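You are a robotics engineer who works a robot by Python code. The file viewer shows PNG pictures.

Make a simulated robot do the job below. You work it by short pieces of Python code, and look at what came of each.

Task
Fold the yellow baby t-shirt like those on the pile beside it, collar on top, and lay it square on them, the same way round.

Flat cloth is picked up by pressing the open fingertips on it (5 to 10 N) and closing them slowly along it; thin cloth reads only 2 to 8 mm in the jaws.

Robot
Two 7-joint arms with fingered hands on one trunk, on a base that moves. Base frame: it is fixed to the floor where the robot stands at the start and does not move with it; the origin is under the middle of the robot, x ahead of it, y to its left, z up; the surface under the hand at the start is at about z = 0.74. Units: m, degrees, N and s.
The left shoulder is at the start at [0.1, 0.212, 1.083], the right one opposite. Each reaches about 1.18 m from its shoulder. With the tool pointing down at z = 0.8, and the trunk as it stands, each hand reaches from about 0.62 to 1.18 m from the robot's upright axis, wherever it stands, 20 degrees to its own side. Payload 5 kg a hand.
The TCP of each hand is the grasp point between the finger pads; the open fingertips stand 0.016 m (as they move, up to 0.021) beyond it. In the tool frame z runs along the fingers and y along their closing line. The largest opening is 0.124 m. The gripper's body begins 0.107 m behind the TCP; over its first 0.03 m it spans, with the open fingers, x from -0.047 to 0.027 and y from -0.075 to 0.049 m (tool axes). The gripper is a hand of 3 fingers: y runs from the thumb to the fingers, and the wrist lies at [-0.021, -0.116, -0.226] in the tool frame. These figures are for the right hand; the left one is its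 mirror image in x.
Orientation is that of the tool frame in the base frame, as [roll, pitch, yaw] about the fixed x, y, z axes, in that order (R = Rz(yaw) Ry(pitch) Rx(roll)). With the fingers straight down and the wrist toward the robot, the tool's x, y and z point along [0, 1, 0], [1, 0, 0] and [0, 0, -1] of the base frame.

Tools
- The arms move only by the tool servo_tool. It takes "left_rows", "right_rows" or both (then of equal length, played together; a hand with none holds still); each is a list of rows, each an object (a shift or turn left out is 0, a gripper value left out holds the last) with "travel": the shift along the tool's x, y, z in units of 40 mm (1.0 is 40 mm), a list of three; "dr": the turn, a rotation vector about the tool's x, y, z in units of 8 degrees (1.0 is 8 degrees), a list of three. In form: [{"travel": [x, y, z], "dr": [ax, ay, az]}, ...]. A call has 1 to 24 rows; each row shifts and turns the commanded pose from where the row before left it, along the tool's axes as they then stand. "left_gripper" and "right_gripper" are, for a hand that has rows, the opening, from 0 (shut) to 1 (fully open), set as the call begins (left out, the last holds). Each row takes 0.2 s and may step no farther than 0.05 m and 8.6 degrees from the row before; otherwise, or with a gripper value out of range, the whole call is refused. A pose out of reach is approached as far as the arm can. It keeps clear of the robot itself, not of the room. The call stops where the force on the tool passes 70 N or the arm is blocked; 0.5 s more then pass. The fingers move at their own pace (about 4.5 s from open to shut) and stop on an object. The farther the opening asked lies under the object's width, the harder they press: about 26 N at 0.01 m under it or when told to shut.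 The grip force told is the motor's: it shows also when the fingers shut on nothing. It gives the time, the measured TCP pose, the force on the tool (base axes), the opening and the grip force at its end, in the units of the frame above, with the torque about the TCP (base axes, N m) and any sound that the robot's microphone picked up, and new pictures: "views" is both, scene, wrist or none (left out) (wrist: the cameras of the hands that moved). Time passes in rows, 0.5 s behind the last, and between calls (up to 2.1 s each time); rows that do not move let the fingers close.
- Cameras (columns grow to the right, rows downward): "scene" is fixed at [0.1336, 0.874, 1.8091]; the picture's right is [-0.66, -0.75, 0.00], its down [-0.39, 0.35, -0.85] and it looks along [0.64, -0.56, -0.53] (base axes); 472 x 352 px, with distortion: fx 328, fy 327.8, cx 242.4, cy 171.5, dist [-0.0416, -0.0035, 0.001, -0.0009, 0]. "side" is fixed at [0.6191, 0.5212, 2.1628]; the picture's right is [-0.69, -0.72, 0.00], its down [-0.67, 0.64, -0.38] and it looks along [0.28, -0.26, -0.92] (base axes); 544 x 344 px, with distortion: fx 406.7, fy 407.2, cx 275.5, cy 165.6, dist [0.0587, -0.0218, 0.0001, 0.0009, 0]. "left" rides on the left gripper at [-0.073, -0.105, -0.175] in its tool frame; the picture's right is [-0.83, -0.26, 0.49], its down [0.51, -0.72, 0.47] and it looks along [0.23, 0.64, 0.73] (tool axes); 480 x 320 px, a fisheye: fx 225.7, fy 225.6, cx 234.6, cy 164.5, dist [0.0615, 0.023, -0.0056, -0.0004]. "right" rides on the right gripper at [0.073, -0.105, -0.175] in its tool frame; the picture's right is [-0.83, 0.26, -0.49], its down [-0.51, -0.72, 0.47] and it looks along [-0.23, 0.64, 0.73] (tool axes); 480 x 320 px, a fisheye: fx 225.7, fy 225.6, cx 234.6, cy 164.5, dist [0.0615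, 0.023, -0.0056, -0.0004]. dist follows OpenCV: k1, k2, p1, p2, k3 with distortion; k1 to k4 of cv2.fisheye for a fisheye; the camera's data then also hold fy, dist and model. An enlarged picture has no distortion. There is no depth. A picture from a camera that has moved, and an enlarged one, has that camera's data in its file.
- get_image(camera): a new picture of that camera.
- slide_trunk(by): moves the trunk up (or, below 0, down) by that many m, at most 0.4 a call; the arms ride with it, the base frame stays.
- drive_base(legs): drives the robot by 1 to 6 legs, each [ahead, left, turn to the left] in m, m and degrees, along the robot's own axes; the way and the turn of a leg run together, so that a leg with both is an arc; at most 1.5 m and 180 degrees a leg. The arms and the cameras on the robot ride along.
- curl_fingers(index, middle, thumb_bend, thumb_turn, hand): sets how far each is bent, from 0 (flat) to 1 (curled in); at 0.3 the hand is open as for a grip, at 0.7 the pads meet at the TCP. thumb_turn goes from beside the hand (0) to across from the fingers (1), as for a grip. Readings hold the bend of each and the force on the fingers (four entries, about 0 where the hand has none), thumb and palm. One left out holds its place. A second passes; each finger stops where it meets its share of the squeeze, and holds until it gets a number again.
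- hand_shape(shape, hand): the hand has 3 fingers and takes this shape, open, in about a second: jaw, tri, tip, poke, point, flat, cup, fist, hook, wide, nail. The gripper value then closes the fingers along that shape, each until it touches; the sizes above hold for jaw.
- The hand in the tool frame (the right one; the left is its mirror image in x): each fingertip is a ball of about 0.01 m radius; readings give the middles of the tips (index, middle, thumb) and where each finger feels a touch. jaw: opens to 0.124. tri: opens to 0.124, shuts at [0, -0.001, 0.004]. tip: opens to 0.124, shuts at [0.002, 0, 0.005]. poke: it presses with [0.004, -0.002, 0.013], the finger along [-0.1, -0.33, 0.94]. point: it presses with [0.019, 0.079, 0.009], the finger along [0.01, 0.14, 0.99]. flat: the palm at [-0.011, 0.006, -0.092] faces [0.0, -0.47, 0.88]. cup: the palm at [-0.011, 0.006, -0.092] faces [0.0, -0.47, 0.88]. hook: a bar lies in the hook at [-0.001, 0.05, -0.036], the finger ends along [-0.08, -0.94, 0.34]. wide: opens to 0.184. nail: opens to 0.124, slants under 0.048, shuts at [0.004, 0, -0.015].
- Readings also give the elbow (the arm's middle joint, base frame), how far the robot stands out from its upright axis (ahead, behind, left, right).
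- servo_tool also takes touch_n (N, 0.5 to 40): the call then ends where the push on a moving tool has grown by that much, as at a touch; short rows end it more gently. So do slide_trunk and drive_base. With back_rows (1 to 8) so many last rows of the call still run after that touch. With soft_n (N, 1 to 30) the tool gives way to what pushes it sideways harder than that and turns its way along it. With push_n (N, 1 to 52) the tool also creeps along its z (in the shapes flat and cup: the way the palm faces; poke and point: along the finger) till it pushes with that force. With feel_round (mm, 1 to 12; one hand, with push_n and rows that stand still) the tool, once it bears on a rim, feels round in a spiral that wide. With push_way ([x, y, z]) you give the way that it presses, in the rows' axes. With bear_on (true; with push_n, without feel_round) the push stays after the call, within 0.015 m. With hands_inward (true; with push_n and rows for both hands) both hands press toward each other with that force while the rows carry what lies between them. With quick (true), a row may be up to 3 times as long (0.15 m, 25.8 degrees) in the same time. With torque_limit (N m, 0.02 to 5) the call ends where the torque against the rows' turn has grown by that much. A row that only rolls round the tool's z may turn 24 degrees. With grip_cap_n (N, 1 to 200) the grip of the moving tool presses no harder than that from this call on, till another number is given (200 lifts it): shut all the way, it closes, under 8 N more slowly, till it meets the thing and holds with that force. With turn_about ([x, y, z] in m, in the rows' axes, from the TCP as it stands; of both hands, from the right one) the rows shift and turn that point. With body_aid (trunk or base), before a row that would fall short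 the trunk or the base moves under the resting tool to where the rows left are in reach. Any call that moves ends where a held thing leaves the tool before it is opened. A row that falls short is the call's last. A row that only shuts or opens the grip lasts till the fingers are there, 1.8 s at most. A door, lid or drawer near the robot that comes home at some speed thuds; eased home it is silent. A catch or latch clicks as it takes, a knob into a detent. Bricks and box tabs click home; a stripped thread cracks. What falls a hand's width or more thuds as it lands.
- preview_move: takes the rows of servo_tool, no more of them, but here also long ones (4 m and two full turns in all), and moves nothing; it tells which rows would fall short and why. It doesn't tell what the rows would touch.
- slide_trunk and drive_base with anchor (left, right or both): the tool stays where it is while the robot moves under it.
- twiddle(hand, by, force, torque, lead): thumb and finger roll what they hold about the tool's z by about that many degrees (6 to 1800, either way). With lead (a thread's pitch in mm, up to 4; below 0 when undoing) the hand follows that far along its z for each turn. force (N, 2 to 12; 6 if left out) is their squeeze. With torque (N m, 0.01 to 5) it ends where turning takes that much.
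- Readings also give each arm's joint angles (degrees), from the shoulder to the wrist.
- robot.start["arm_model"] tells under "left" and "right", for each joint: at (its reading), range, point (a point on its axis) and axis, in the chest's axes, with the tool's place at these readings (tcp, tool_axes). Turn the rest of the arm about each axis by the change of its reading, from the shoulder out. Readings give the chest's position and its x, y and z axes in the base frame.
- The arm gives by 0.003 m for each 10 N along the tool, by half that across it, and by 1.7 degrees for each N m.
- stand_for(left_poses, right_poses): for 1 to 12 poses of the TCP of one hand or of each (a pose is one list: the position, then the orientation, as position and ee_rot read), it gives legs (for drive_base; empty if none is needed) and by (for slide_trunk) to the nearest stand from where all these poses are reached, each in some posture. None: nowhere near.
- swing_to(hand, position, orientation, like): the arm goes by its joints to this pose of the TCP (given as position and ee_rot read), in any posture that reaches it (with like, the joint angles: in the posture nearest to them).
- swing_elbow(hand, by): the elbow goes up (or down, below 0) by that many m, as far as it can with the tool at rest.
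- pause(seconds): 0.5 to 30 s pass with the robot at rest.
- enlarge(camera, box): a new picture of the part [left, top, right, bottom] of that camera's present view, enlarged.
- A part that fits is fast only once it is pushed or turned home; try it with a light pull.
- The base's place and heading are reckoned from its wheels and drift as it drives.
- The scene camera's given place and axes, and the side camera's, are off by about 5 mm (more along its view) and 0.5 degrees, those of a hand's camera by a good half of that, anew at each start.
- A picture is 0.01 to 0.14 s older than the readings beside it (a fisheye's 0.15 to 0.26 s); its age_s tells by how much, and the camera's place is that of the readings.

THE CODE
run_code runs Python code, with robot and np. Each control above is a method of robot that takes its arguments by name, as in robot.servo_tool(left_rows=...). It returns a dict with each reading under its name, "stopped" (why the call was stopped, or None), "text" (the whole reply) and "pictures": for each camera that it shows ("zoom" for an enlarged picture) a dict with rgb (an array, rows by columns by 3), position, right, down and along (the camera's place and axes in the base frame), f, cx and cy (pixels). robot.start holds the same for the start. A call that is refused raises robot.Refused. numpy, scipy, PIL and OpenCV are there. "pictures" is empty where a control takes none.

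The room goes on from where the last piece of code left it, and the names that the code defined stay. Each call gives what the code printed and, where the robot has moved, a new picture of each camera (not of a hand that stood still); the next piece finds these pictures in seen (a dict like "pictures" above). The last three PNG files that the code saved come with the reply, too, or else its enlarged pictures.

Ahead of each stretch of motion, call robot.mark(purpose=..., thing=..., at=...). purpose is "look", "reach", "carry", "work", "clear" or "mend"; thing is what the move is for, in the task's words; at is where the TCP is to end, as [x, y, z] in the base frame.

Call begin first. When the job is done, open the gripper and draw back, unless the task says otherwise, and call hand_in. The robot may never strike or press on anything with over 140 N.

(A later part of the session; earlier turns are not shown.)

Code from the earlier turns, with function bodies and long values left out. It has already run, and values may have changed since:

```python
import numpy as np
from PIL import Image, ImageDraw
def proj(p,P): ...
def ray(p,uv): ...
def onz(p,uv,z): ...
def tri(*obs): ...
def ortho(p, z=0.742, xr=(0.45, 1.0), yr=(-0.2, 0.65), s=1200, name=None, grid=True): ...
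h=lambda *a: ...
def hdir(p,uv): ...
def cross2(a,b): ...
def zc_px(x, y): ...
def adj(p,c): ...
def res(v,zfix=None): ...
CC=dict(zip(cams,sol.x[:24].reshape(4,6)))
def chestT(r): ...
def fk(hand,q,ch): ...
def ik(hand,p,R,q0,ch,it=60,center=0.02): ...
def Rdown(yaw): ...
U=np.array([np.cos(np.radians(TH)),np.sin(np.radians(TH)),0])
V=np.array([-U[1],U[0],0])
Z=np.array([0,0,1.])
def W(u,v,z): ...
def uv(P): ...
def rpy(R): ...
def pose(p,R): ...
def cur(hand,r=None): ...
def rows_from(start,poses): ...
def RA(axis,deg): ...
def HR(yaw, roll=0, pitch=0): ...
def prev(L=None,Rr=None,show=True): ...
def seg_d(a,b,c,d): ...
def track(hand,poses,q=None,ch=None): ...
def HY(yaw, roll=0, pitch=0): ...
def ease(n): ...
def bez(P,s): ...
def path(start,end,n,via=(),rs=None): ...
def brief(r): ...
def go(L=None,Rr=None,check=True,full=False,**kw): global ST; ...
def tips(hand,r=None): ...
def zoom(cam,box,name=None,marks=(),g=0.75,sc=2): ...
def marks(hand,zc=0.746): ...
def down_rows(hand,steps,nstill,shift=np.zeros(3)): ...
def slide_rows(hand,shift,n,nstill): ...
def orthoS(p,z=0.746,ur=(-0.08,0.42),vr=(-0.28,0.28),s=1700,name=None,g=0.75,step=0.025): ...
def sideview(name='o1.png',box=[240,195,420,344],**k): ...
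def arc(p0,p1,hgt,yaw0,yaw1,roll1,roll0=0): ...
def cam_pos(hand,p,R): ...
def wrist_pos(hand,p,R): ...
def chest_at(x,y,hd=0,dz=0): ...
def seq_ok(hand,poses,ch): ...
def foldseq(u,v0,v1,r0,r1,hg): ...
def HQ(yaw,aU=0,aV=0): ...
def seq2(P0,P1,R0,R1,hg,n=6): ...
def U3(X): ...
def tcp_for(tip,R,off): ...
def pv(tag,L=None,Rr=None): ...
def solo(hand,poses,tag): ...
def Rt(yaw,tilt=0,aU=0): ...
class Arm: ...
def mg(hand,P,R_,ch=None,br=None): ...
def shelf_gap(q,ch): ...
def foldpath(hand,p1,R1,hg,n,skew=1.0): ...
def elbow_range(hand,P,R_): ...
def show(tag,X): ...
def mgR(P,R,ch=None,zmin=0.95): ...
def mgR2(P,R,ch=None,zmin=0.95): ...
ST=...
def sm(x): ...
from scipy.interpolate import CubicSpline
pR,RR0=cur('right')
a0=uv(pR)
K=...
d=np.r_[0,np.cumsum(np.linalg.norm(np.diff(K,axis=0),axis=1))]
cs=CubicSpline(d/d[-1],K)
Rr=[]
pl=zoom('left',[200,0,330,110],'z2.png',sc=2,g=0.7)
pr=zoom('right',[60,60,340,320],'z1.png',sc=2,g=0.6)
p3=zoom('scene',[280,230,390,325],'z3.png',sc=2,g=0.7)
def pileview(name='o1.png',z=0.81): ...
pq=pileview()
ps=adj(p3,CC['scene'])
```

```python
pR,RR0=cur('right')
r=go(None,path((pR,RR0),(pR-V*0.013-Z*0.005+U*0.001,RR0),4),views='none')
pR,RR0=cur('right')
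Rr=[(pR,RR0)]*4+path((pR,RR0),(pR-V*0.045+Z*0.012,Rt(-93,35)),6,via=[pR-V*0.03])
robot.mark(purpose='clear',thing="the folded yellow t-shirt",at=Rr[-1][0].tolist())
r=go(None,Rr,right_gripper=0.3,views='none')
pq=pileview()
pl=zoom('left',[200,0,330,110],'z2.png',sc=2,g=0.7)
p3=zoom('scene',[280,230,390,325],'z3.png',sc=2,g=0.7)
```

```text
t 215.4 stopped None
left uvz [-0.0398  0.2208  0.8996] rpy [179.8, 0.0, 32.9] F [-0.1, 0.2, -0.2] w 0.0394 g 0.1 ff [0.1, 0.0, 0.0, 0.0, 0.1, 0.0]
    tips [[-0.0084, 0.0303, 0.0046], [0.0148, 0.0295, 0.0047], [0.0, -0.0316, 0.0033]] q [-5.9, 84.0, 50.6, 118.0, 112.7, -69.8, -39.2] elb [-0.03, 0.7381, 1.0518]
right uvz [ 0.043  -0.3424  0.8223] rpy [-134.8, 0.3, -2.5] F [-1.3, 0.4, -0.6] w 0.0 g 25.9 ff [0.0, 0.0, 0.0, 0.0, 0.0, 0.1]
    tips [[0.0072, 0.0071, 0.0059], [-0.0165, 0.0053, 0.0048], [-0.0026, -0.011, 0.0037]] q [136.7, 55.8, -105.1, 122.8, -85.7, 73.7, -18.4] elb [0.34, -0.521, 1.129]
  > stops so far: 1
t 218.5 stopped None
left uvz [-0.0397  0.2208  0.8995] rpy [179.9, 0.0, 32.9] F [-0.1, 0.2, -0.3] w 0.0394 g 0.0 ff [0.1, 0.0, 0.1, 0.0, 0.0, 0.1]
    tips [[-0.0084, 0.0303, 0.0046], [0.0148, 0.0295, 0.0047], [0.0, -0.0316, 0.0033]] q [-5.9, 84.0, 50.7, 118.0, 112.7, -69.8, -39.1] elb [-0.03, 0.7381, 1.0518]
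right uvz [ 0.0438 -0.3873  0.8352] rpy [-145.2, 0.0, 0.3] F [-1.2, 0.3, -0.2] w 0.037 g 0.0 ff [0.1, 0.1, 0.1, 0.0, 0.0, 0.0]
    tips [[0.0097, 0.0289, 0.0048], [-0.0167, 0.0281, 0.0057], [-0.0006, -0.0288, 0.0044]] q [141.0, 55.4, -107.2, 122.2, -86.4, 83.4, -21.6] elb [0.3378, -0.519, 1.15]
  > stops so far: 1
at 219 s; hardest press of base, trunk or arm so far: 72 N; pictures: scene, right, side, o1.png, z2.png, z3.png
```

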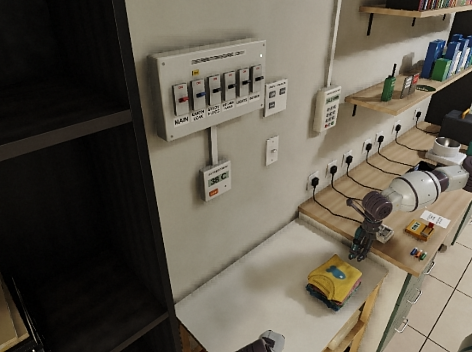

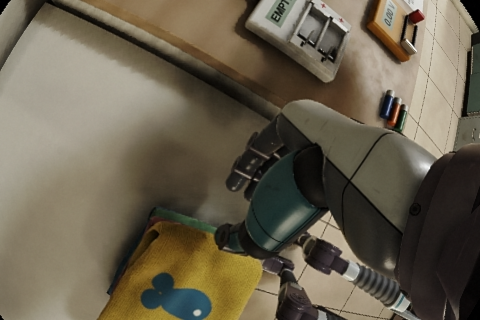

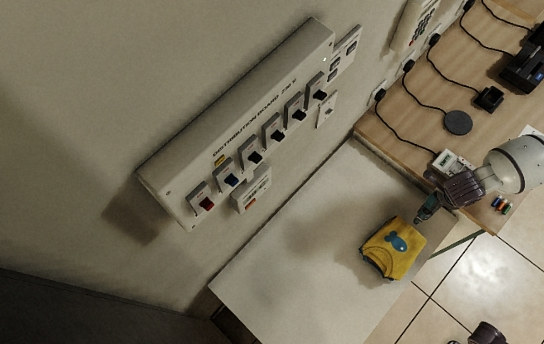

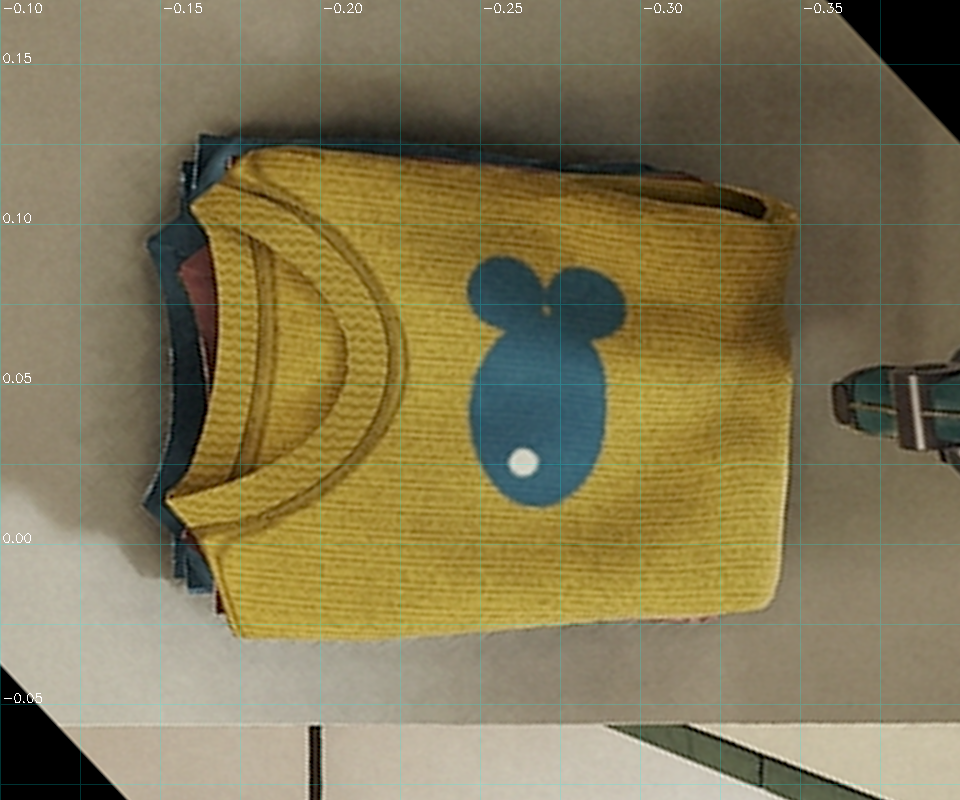

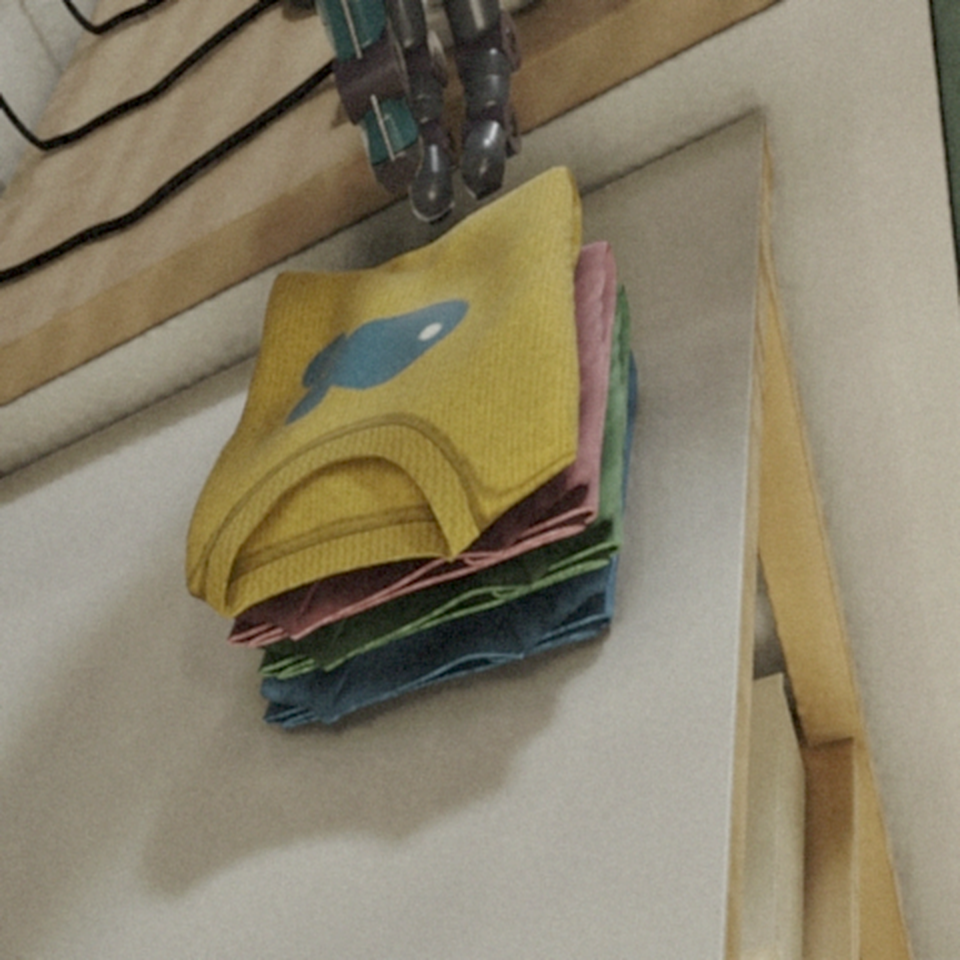

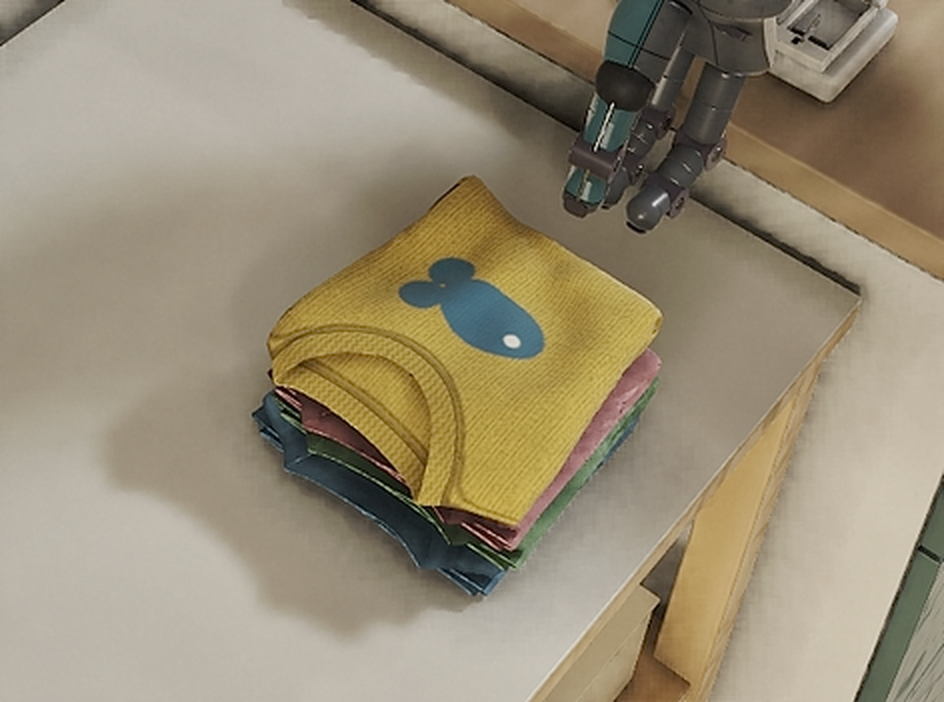

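```python
ps=adj(p3,CC['scene'])
def sp(u,v,z=0.81):return tuple(proj(pq,W(u,v,z)))
def op(x,y):return sp(0.17-y/3200,-0.10-x/3200)
for nm,a,b,c in[('far collar tip',(228,614),(277,383),(191,206)),('near collar tip',(455,556),(417,504),(166,497)),('near shoulder',(575,456),(517,524),(236,636)),('near fold',(563,168),(660,315),(772,600)),('far fold',(279,272),(471,177),(795,220)),('eye',(430,331),(512,342),(523,462))]:
    show(nm,tri((pl,h(*a)),(ps,h(*b)),(pq,op(*c))))
pr=zoom('right',[80,180,280,320],'z1.png',sc=2,g=0.6)
```

```text
far collar tip [ 0.1019 -0.1591  0.8159] [0.0057, 0.0034, 0.004]
near collar tip [ 0.0113 -0.152   0.8108] [0.0048, 0.0029, 0.0034]
near shoulder [-0.0312 -0.1718  0.8174] [0.0043, 0.0023, 0.0033]
near fold [-0.0183 -0.3304  0.8325] [0.0049, 0.0047, 0.0038]
far fold [ 0.099  -0.3324  0.8454] [0.0057, 0.0051, 0.0035]
eye [ 0.0246 -0.2543  0.8349] [0.0047, 0.0033, 0.0032]
at 219 s; hardest press of base, trunk or arm so far: 72 N; pictures: z1.png
```

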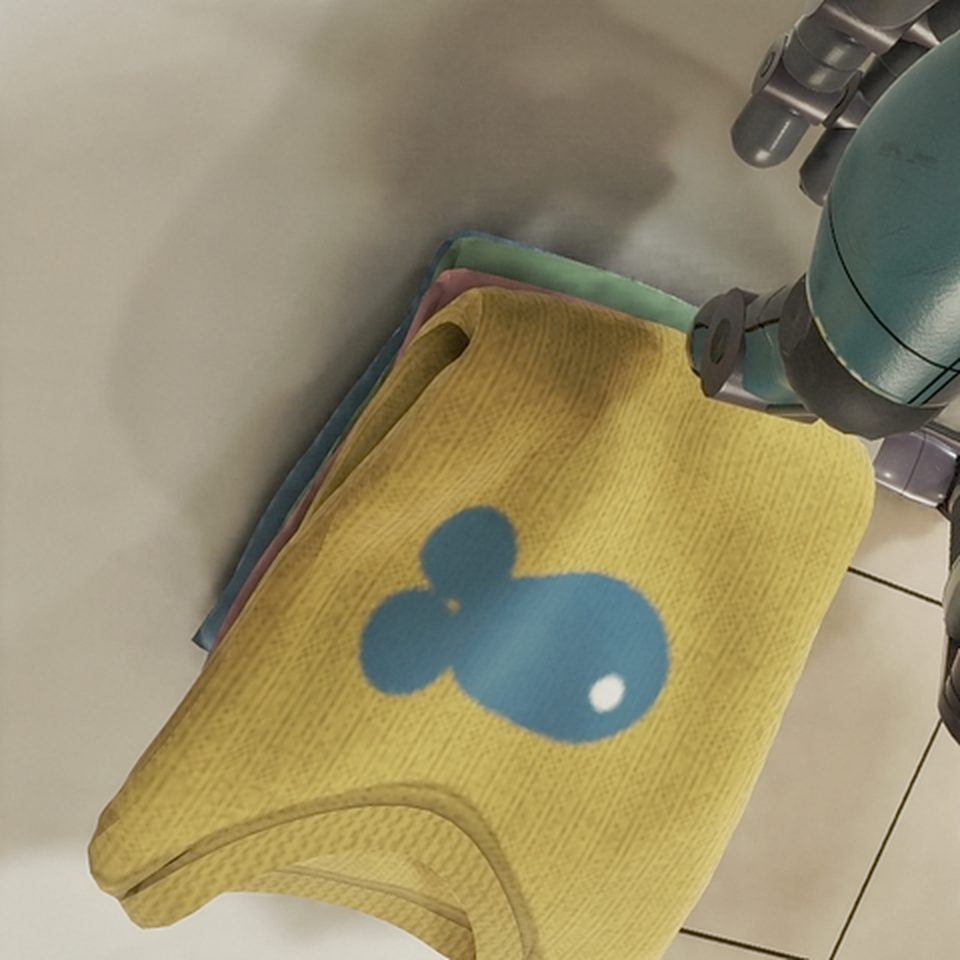

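```python
pl2=zoom('left',[220,45,295,100],'z2.png',sc=2,g=0.5)
p4=zoom('scene',[305,265,360,305],'z3.png',sc=2,g=0.5)
pr=zoom('right',[85,200,185,320],'z1.png',sc=2,g=0.5)
```

```text
at 219 s; hardest press of base, trunk or arm so far: 72 N; pictures: z2.png, z3.png, z1.png
```

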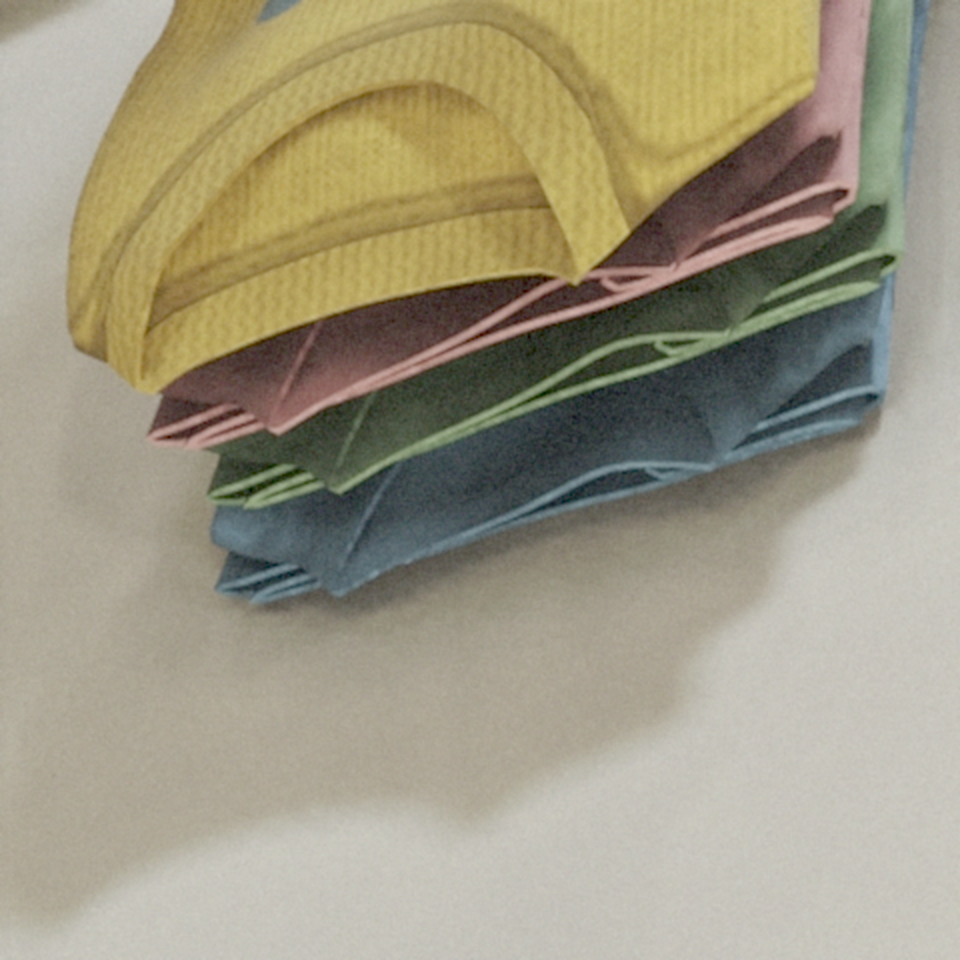

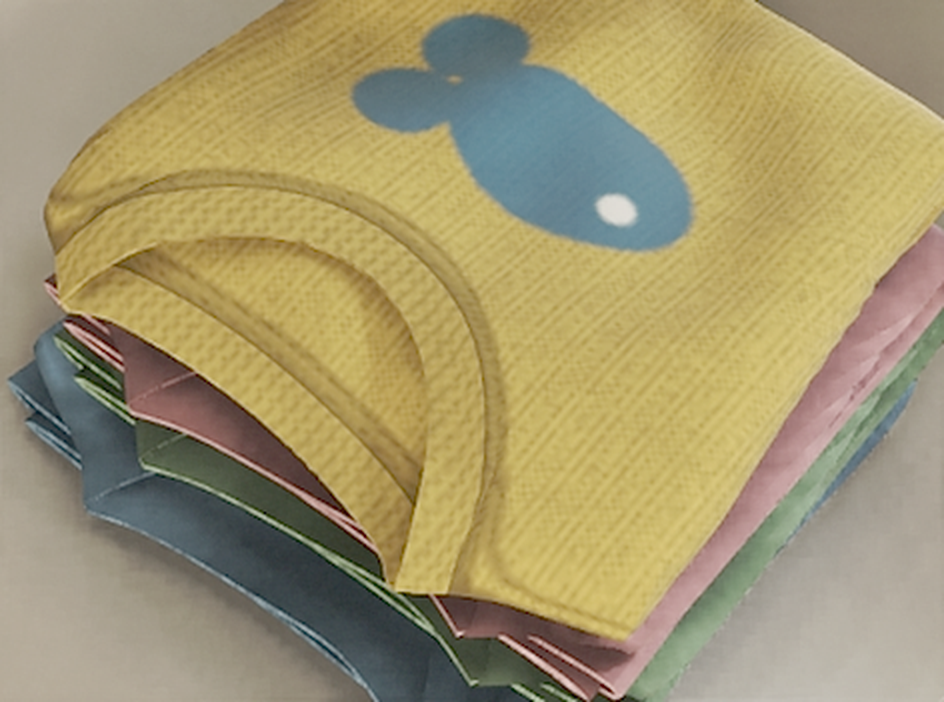

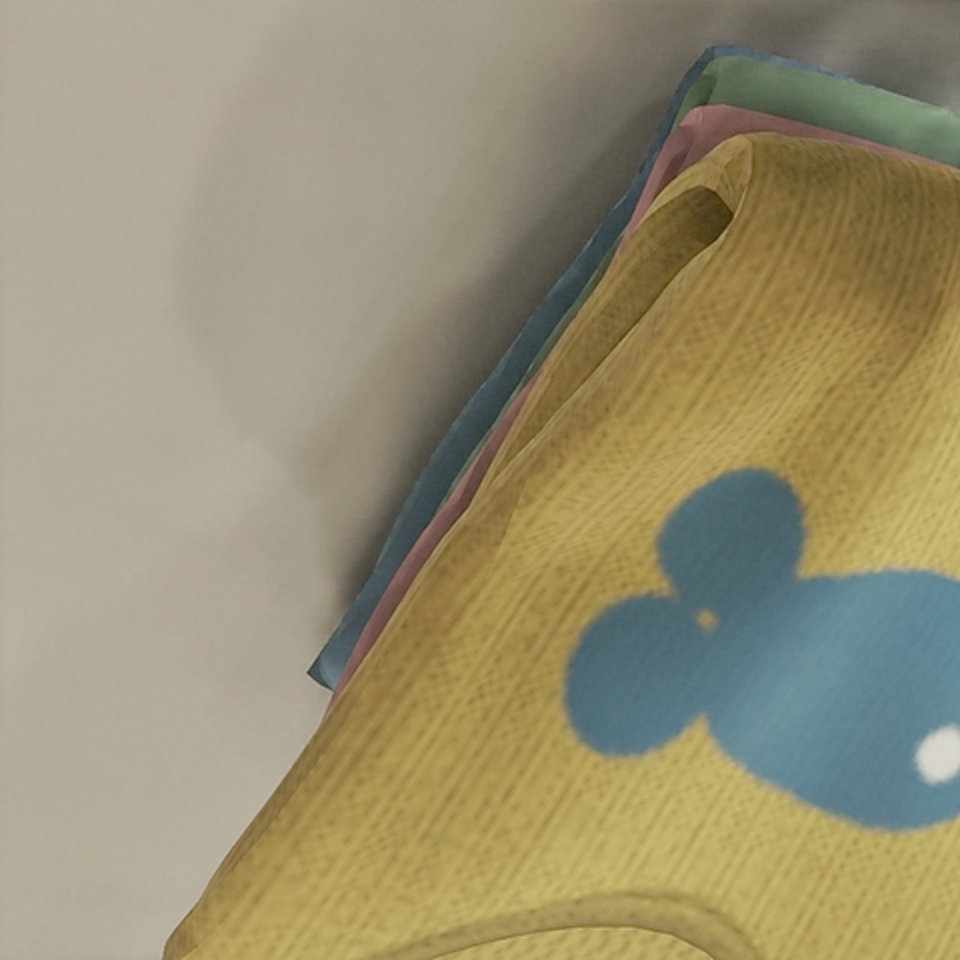

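```python
for px in[(200,372),(320,320),(450,285),(540,275),(660,205),(740,140),(800,100)]:
    print(px,[uv(onz(pl2,h(*px),z)).round(3).tolist() for z in(0.797,0.805)])
print('pink tips',uv(onz(pl2,h(272,430),0.79)).round(3),uv(onz(pl2,h(678,265),0.79)).round(3))
p4a=adj(p4,CC['scene'])
show('pink far tip',tri((pl2,h(272,430)),(p4a,h(130,412))))
show('pink near tip',tri((pl2,h(678,265)),(p4a,h(462,635))))
show('yellow far tip',tri((pl2,h(148,393)),(p4a,h(65,305))))
show('yellow near tip',tri((pl2,h(578,283)),(p4a,h(397,592))))
show('yellow near shoulder',tri((pl2,h(812,92)),(p4a,h(630,638))))
print(uv(pl2['position']))
```

```text
(200, 372) [[0.106, -0.197, 0.797], [0.099, -0.183, 0.805]]
(320, 320) [[0.078, -0.199, 0.797], [0.071, -0.185, 0.805]]
(450, 285) [[0.048, -0.194, 0.797], [0.042, -0.18, 0.805]]
(540, 275) [[0.028, -0.186, 0.797], [0.022, -0.173, 0.805]]
(660, 205) [[0.004, -0.194, 0.797], [-0.0, -0.18, 0.805]]
(740, 140) [[-0.01, -0.204, 0.797], [-0.015, -0.191, 0.805]]
(800, 100) [[-0.022, -0.21, 0.797], [-0.025, -0.196, 0.805]]
pink tips [ 0.089 -0.18   0.79 ] [ 0.002 -0.184  0.79 ]
pink far tip [ 0.0753 -0.1485  0.8086] [0.0026, 0.0026]
pink near tip [-0.0077 -0.1489  0.8118] [0.0022, 0.0022]
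yellow far tip [ 0.0963 -0.1517  0.8225] [0.0031, 0.0031]
yellow near tip [ 0.0063 -0.1426  0.8191] [0.0013, 0.0013]
yellow near shoulder [-0.0349 -0.1645  0.8233] [0.0013, 0.0013]
[-0.15569869  0.2754261   1.0746    ]
at 219 s; hardest press of base, trunk or arm so far: 72 N; pictures: none, as the robot has not moved
```

```python
ch=chestT(ST)
pL,RL0=cur('left');pR,RR0=cur('right')
PR=W(0.040,-0.316,0.872);RR=Rt(0,0)
print(mgR(PR,RR),mgR(W(0.04,-0.316,0.815),RR))
PL=W(-0.02,0.12,0.80);RL=Rt(-72,-20)
m,q,E=mg('left',PL,RL);print(m,q,E,shelf_gap(q,ch),uv(cam_pos('left',PL,RL)))
n=18
Rr=path((pR,RR0),(PR,RR),n,via=[pR+Z*0.07-V*0.005,W(0.04,-0.33,0.90)])
L=path((pL,RL0),(PL,RL),n)
print([mgR(*a)[0] for a in Rr]);pv('both',L,Rr)
```

```text
(9, [126.0, 50.0, -88.0, 135.0, -125.0, 88.0, -95.0], [0.38, -0.49, 1.08]) (10, [123.0, 50.0, -93.0, 134.0, -132.0, 85.0, -93.0], [0.38, -0.49, 1.06])
22 [-1.0, 92.0, 22.0, 117.0, 142.0, -44.0, -76.0] [0.01, 0.74, 1.09] 0.21497154610209646 [-0.13841289  0.24820443  0.92853409]
[22, 21, 21, 20, 20, 19, 18, 17, 16, 15, 14, 13, 12, 11, 11, 10, 10, 9]
both ['every row is in reach']
at 219 s; hardest press of base, trunk or arm so far: 72 N; pictures: scene, side
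```

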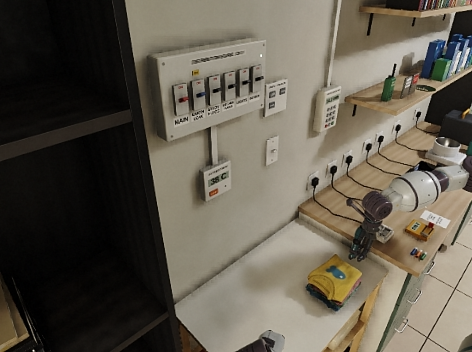

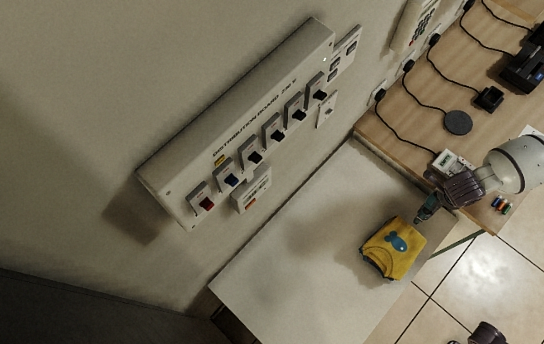

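```python
def lproj(P,p,R):
    c=cam_pos('left',p,R);d=R.T@(P-c);x=d@[-0.83,-0.26,0.49];y=d@[0.51,-0.72,0.47];z=d@[0.23,0.64,0.73]
    th=np.arctan2(np.hypot(x,y),z);k=225.7*th*(1+0.0615*th**2)/np.hypot(x,y);return round(234.6+k*x),round(164.5+k*y)
for P,R in[((-0.04,0.22,0.90),Rt(-60)),((-0.04,0.21,0.785),Rt(-60,-10)),((-0.04,0.19,0.785),Rt(-60,-15))]:
    print([lproj(W(u,-0.17,0.81),W(*P),R) for u in(-0.03,0.12)],uv(cam_pos('left',W(*P),R)).round(3),mg('left',W(*P),R))
PL=W(-0.04,0.20,0.785);RL=Rt(-60,-12)
robot.mark(purpose='look',thing="the yellow t-shirt's hem under its collar",at=PL.tolist())
r=go(path(cur('left'),(PL,RL),7),None,views='none')
pp=robot.get_image(camera='left')['pictures']['left']
c=proj(pp,W(0.045,-0.18,0.80));print(c)
pl2=zoom('left',[c[0]-45,max(0,c[1]-45),c[0]+45,c[1]+40],'z2.png',sc=2,g=0.5)
```

```text
[(283, 48), (227, 67)] [-0.156  0.274  1.075] (26, [138.0, 94.0, -95.0, 118.0, 115.0, -66.0, -40.0], [-0.03, 0.74, 1.08])
[(273, 30), (216, 56)] [-0.17   0.289  0.939] (27, [139.0, 97.0, -114.0, 117.0, 122.0, -48.0, -58.0], [-0.05, 0.74, 1.06])
[(278, 45), (222, 72)] [-0.177  0.281  0.927] (26, [143.0, 98.0, -120.0, 118.0, 127.0, -45.0, -62.0], [-0.06, 0.74, 1.06])
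t 220.5 stopped None
left uvz [-0.0401  0.2002  0.7848] rpy [168.1, -0.3, 33.1] F [-0.3, 0.2, -0.2] w 0.0394 g 0.1 ff [0.0, 0.0, 0.0, 0.1, 0.0, 0.0]
    tips [[-0.0084, 0.0303, 0.0046], [0.0148, 0.0295, 0.0047], [0.0, -0.0316, 0.0033]] q [-10.3, 78.8, 39.1, 117.8, 117.2, -51.9, -54.7] elb [-0.0649, 0.7299, 1.0152]
right uvz [ 0.0437 -0.3873  0.835 ] rpy [-145.2, 0.0, 0.3] F [-1.0, 0.2, -0.5] w 0.037 g 0.0 ff [0.0, 0.0, 0.0, 0.0, 0.0, 0.0]
    tips [[0.0097, 0.0289, 0.0048], [-0.0167, 0.0281, 0.0057], [-0.0006, -0.0288, 0.0044]] q [141.0, 55.4, -107.2, 122.2, -86.4, 83.4, -21.6] elb [0.3378, -0.519, 1.15]
  > stops so far: 1
[247.86958796  51.01793327]
at 221 s; hardest press of base, trunk or arm so far: 72 N; pictures: scene, left, side, z2.png
```

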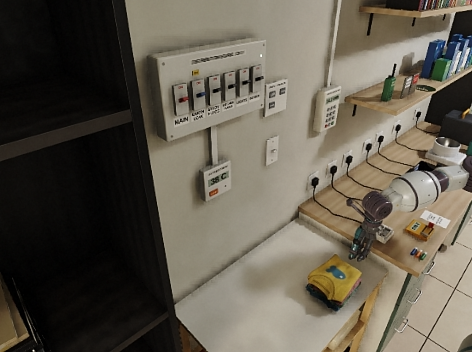

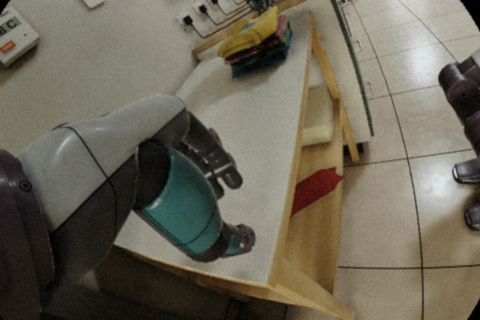

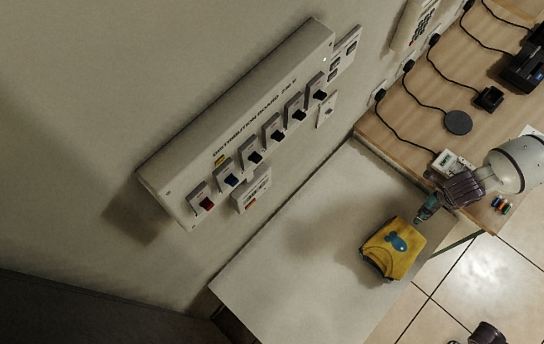

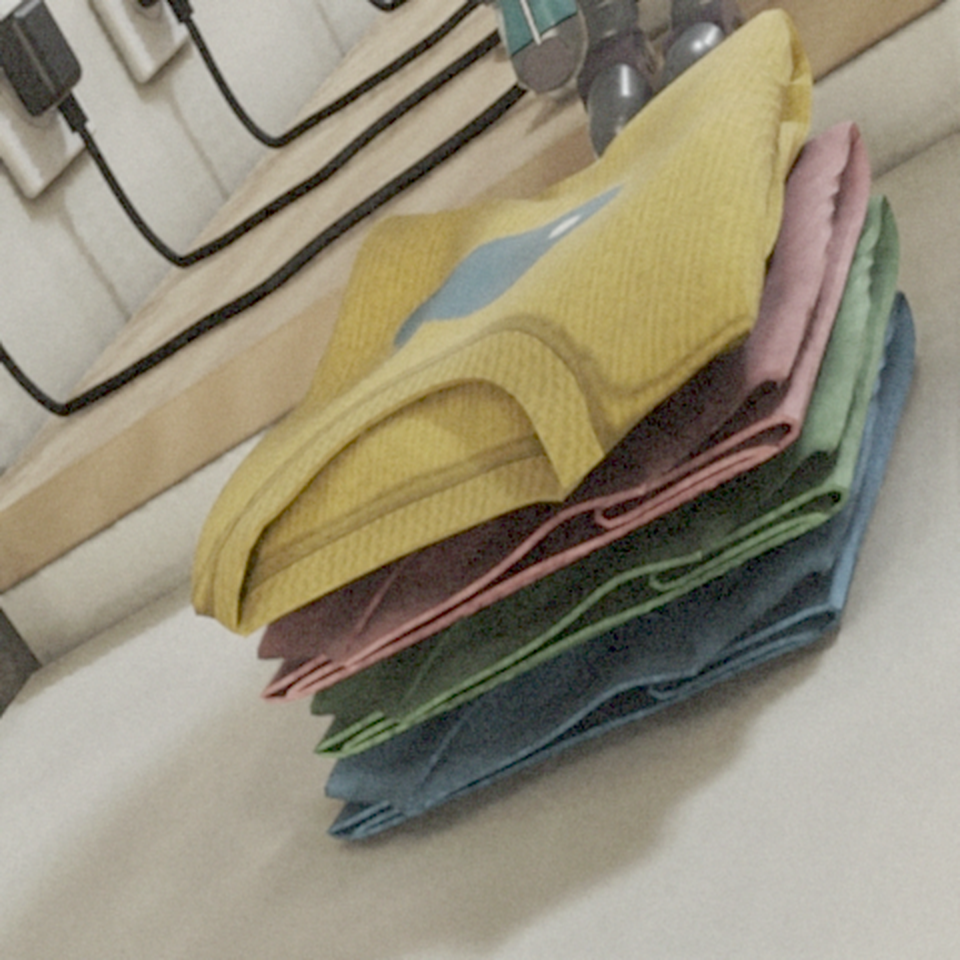

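```python
for nm,a,b in[('y near shoulder',(575,456),(750,333)),('y near tip',(455,556),(563,500)),('y far tip',(228,614),(243,632)),('pink near hem corner',(597,515),(797,428)),('pink far hem',(230,640),(265,694)),('pink near fold',(608,243),(855,125)),('y near fold',(563,168),(780,12)),('y far fold',(279,272),(385,217)),('eye',(430,331),(567,225)),('pink near shoulder',(587,482),(780,385))]:
    show(nm,tri((pl,h(*a)),(pl2,h(*b))))
for px in[(280,612),(390,565),(500,515),(620,435),(700,375),(745,345)]:
    print(px,[uv(onz(pl2,h(*px),z)).round(3).tolist() for z in(0.797,0.802,0.807)])
pl3=zoom('left',[262,5,298,55],'z2.png',sc=2,g=0.45)
pl4=zoom('left',[218,30,282,70],'z3.png',sc=2,g=0.3)
```

```text
y near shoulder [-0.0301 -0.1885  0.8109] [0.0003, 0.0003]
y near tip [ 0.0126 -0.1652  0.8063] [0.0007, 0.0007]
y far tip [ 0.1027 -0.1703  0.8138] [0.0001, 0.0001]
pink near hem corner [-0.0319 -0.1853  0.79  ] [0.0001, 0.0001]
pink far hem [ 0.1178 -0.1875  0.7932] [0.0001, 0.0001]
pink near fold [-0.0288 -0.3352  0.8032] [0.0001, 0.0001]
y near fold [-0.021  -0.3369  0.8339] [0.0003, 0.0003]
y far fold [ 0.0979 -0.3442  0.8453] [0.0008, 0.0008]
eye [ 0.024  -0.2666  0.8327] [0.0004, 0.0004]
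pink near shoulder [-0.0294 -0.1953  0.7967] [0.0001, 0.0001]
(280, 612) [[0.127, -0.232, 0.797], [0.116, -0.214, 0.802], [0.105, -0.195, 0.807]]
(390, 565) [[0.085, -0.22, 0.797], [0.076, -0.202, 0.802], [0.066, -0.184, 0.807]]
(500, 515) [[0.048, -0.211, 0.797], [0.04, -0.193, 0.802], [0.032, -0.175, 0.807]]
(620, 435) [[0.017, -0.22, 0.797], [0.01, -0.202, 0.802], [0.003, -0.184, 0.807]]
(700, 375) [[-0.003, -0.231, 0.797], [-0.009, -0.213, 0.802], [-0.015, -0.194, 0.807]]
(745, 345) [[-0.014, -0.234, 0.797], [-0.019, -0.216, 0.802], [-0.025, -0.197, 0.807]]
at 221 s; hardest press of base, trunk or arm so far: 72 N; pictures: z2.png, z3.png
```

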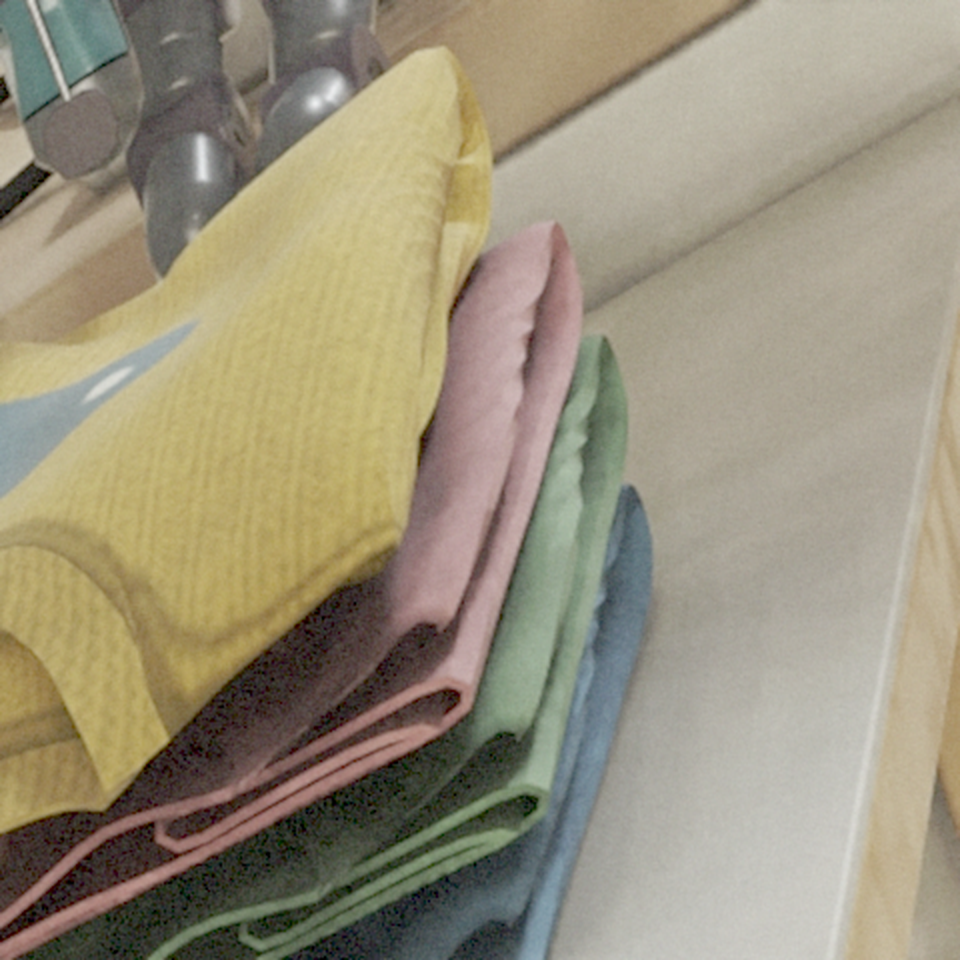

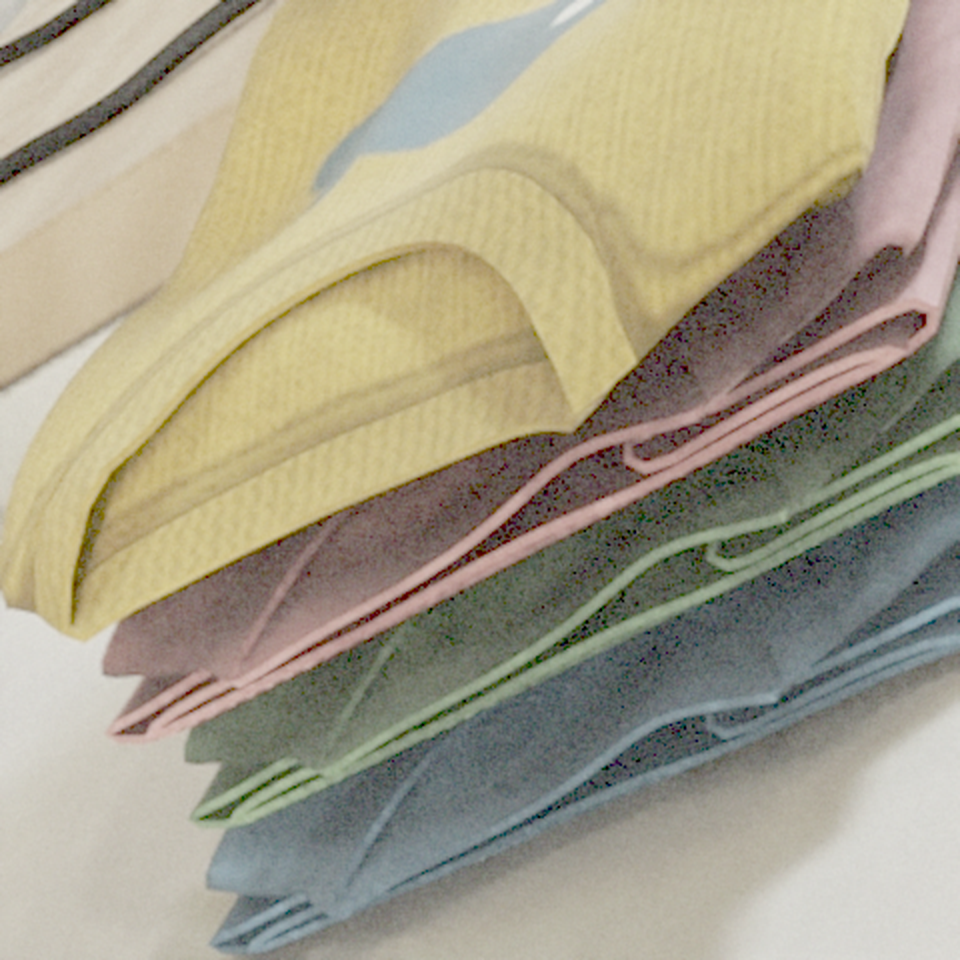

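```python
pR,RR0=cur('right')
PR=W(0.040,-0.313,0.866);RR=Rt(-3,0)
Rr=path((pR,RR0),(PR,RR),18,via=[pR+Z*0.07-V*0.005,W(0.04,-0.325,0.905)])
robot.mark(purpose='work',thing="the yellow t-shirt's fold on the pile",at=W(0.04,-0.313,0.825).tolist())
r=go(None,Rr,right_gripper=0.6,views='none')
print([uv(t).round(3) for t in tips('right')])
pq=pileview()
p3=zoom('scene',[280,220,390,325],'z3.png',sc=2,g=0.7)
pr=zoom('right',[100,80,340,320],'z1.png',sc=2,g=0.6)
```

```text
t 224.4 stopped None
left uvz [-0.0402  0.2     0.7851] rpy [168.1, -0.3, 33.1] F [-0.1, 0.0, -0.3] w 0.0394 g 0.1 ff [0.1, 0.1, 0.0, 0.0, 0.1, 0.0]
    tips [[-0.0084, 0.0303, 0.0046], [0.0148, 0.0295, 0.0047], [0.0, -0.0316, 0.0033]] q [-10.3, 78.7, 39.2, 117.8, 117.2, -52.0, -54.6] elb [-0.065, 0.7301, 1.0141]
right uvz [ 0.0395 -0.3124  0.8655] rpy [-179.7, -0.2, 90.0] F [0.1, 0.1, -0.3] w 0.0732 g 0.1 ff [0.1, 0.0, 0.0, 0.0, 0.0, 0.0]
    tips [[0.0088, 0.0467, 0.0051], [-0.0164, 0.0469, 0.0054], [0.0006, -0.0486, 0.0041]] q [147.3, 46.4, -111.8, 134.3, -121.7, 77.1, -82.8] elb [0.377, -0.4662, 1.1979]
  > stops so far: 1
[array([ 0.087, -0.306,  0.86 ]), array([ 0.085, -0.331,  0.86 ]), array([-0.009, -0.309,  0.862])]
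at 224 s; hardest press of base, trunk or arm so far: 72 N; pictures: scene, right, side, o1.png, z3.png, z1.png
```

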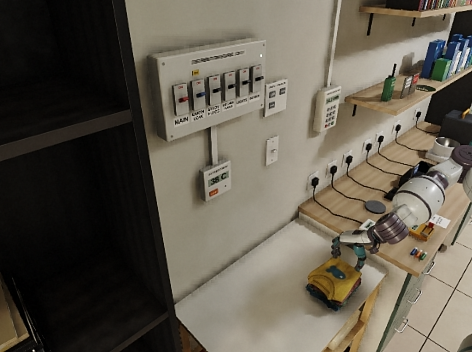

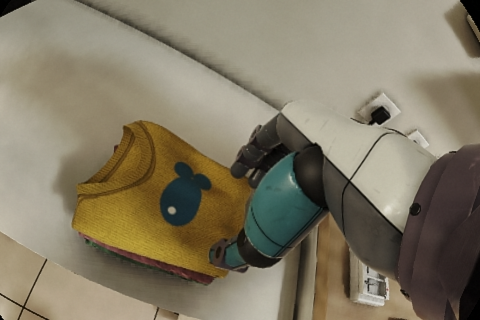

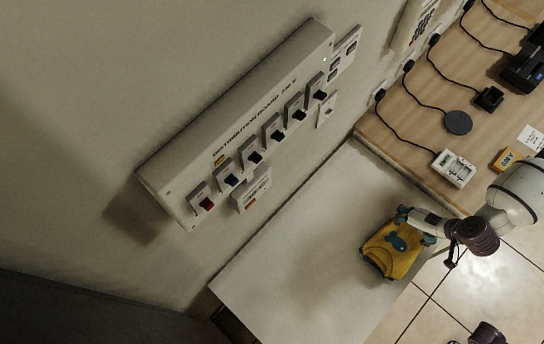

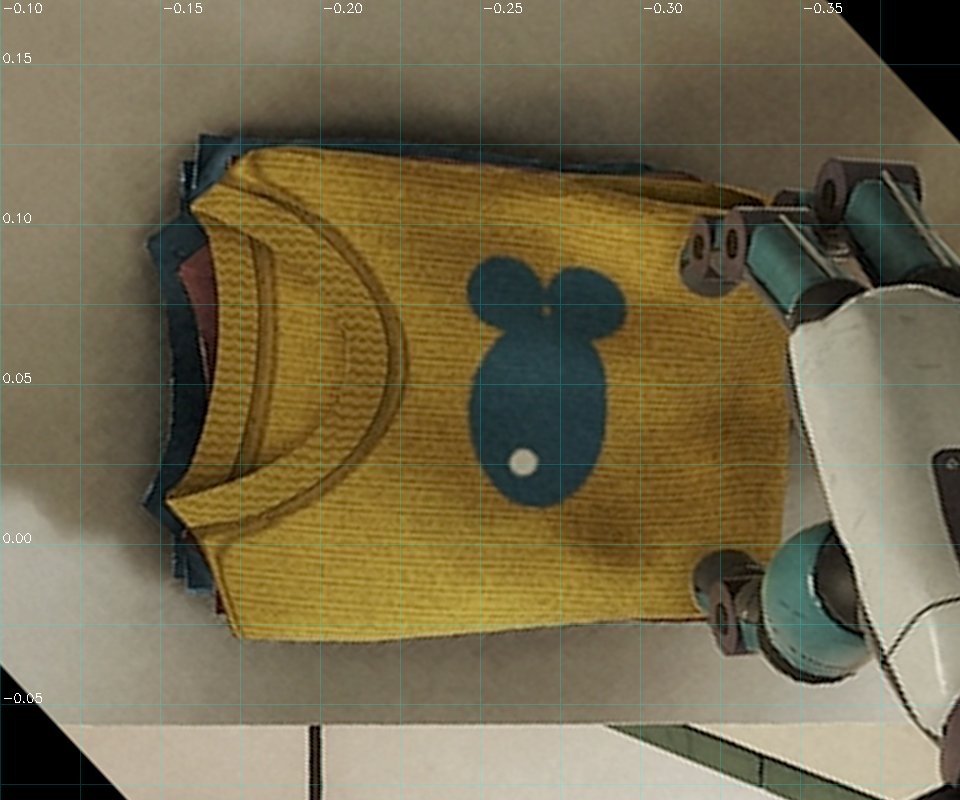

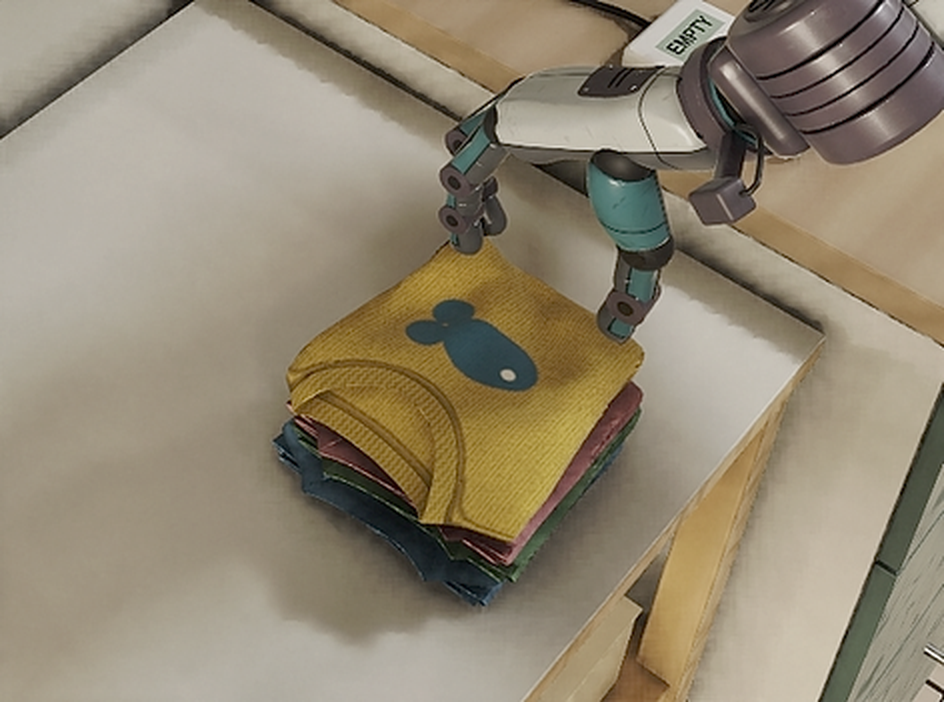

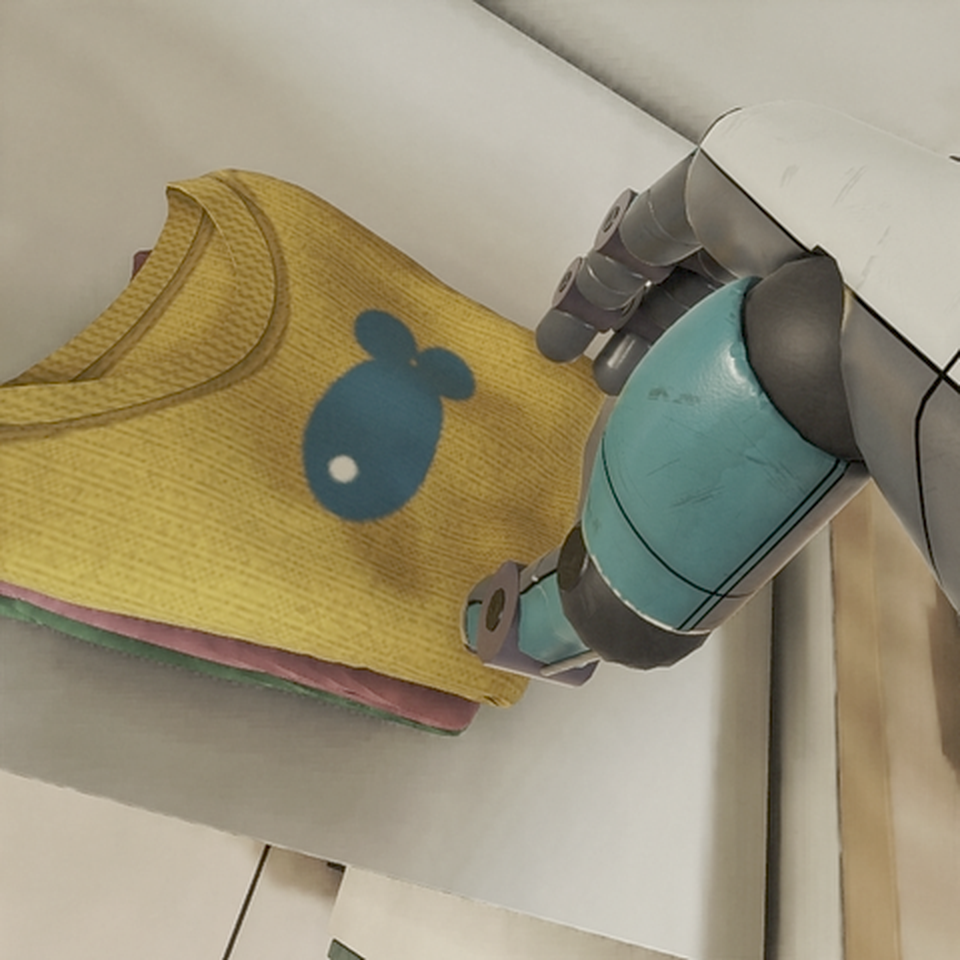

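```python
pR,RR0=cur('right')
Rr=[(pR+(U*0.002-V*0.001-Z*0.054)*k/12,RR0) for k in range(1,13)]
r=go(None,Rr,touch_n=4,views='none')
pl3=zoom('left',[203,0,298,90],'z2.png',sc=2,g=0.45)
p3=zoom('scene',[280,220,390,325],'z3.png',sc=2,g=0.7)
pq=pileview()
```

```text
t 227.1 stopped stopped in row 11 (right hand): the force on the tool changed by as much as was asked; the commanded pose now lies on the row's line, as far along as the tool got
left uvz [-0.0403  0.2001  0.7851] rpy [168.1, -0.3, 33.1] F [0.0, 0.1, -0.1] w 0.0394 g 0.1 ff [0.1, 0.0, 0.0, 0.0, 0.1, 0.1]
    tips [[-0.0084, 0.0303, 0.0046], [0.0148, 0.0295, 0.0047], [0.0, -0.0316, 0.0033]] q [-10.3, 78.7, 39.2, 117.8, 117.2, -52.0, -54.6] elb [-0.065, 0.7301, 1.0141]
right uvz [ 0.0414 -0.3137  0.8278] rpy [-179.9, -0.3, 89.9] F [0.3, 0.0, 2.4] w 0.0734 g 0.1 ff [0.0, 0.0, 0.1, 0.1, 0.0, 0.0]
    tips [[0.0092, 0.0468, 0.0036], [-0.0164, 0.0469, 0.0054], [0.0003, -0.0482, 0.0025]] q [143.3, 46.2, -113.3, 134.1, -127.1, 76.6, -81.0] elb [0.386, -0.4638, 1.1731]
  > stops so far: 1
  > stopped in row 11 (right hand): the force on the tool changed by as much as was asked; the commanded pose now lies on the row's line, as far along as the tool got
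at 227 s; hardest press of base, trunk or arm so far: 72 N; pictures: scene, right, side, z2.png, z3.png, o1.png
```

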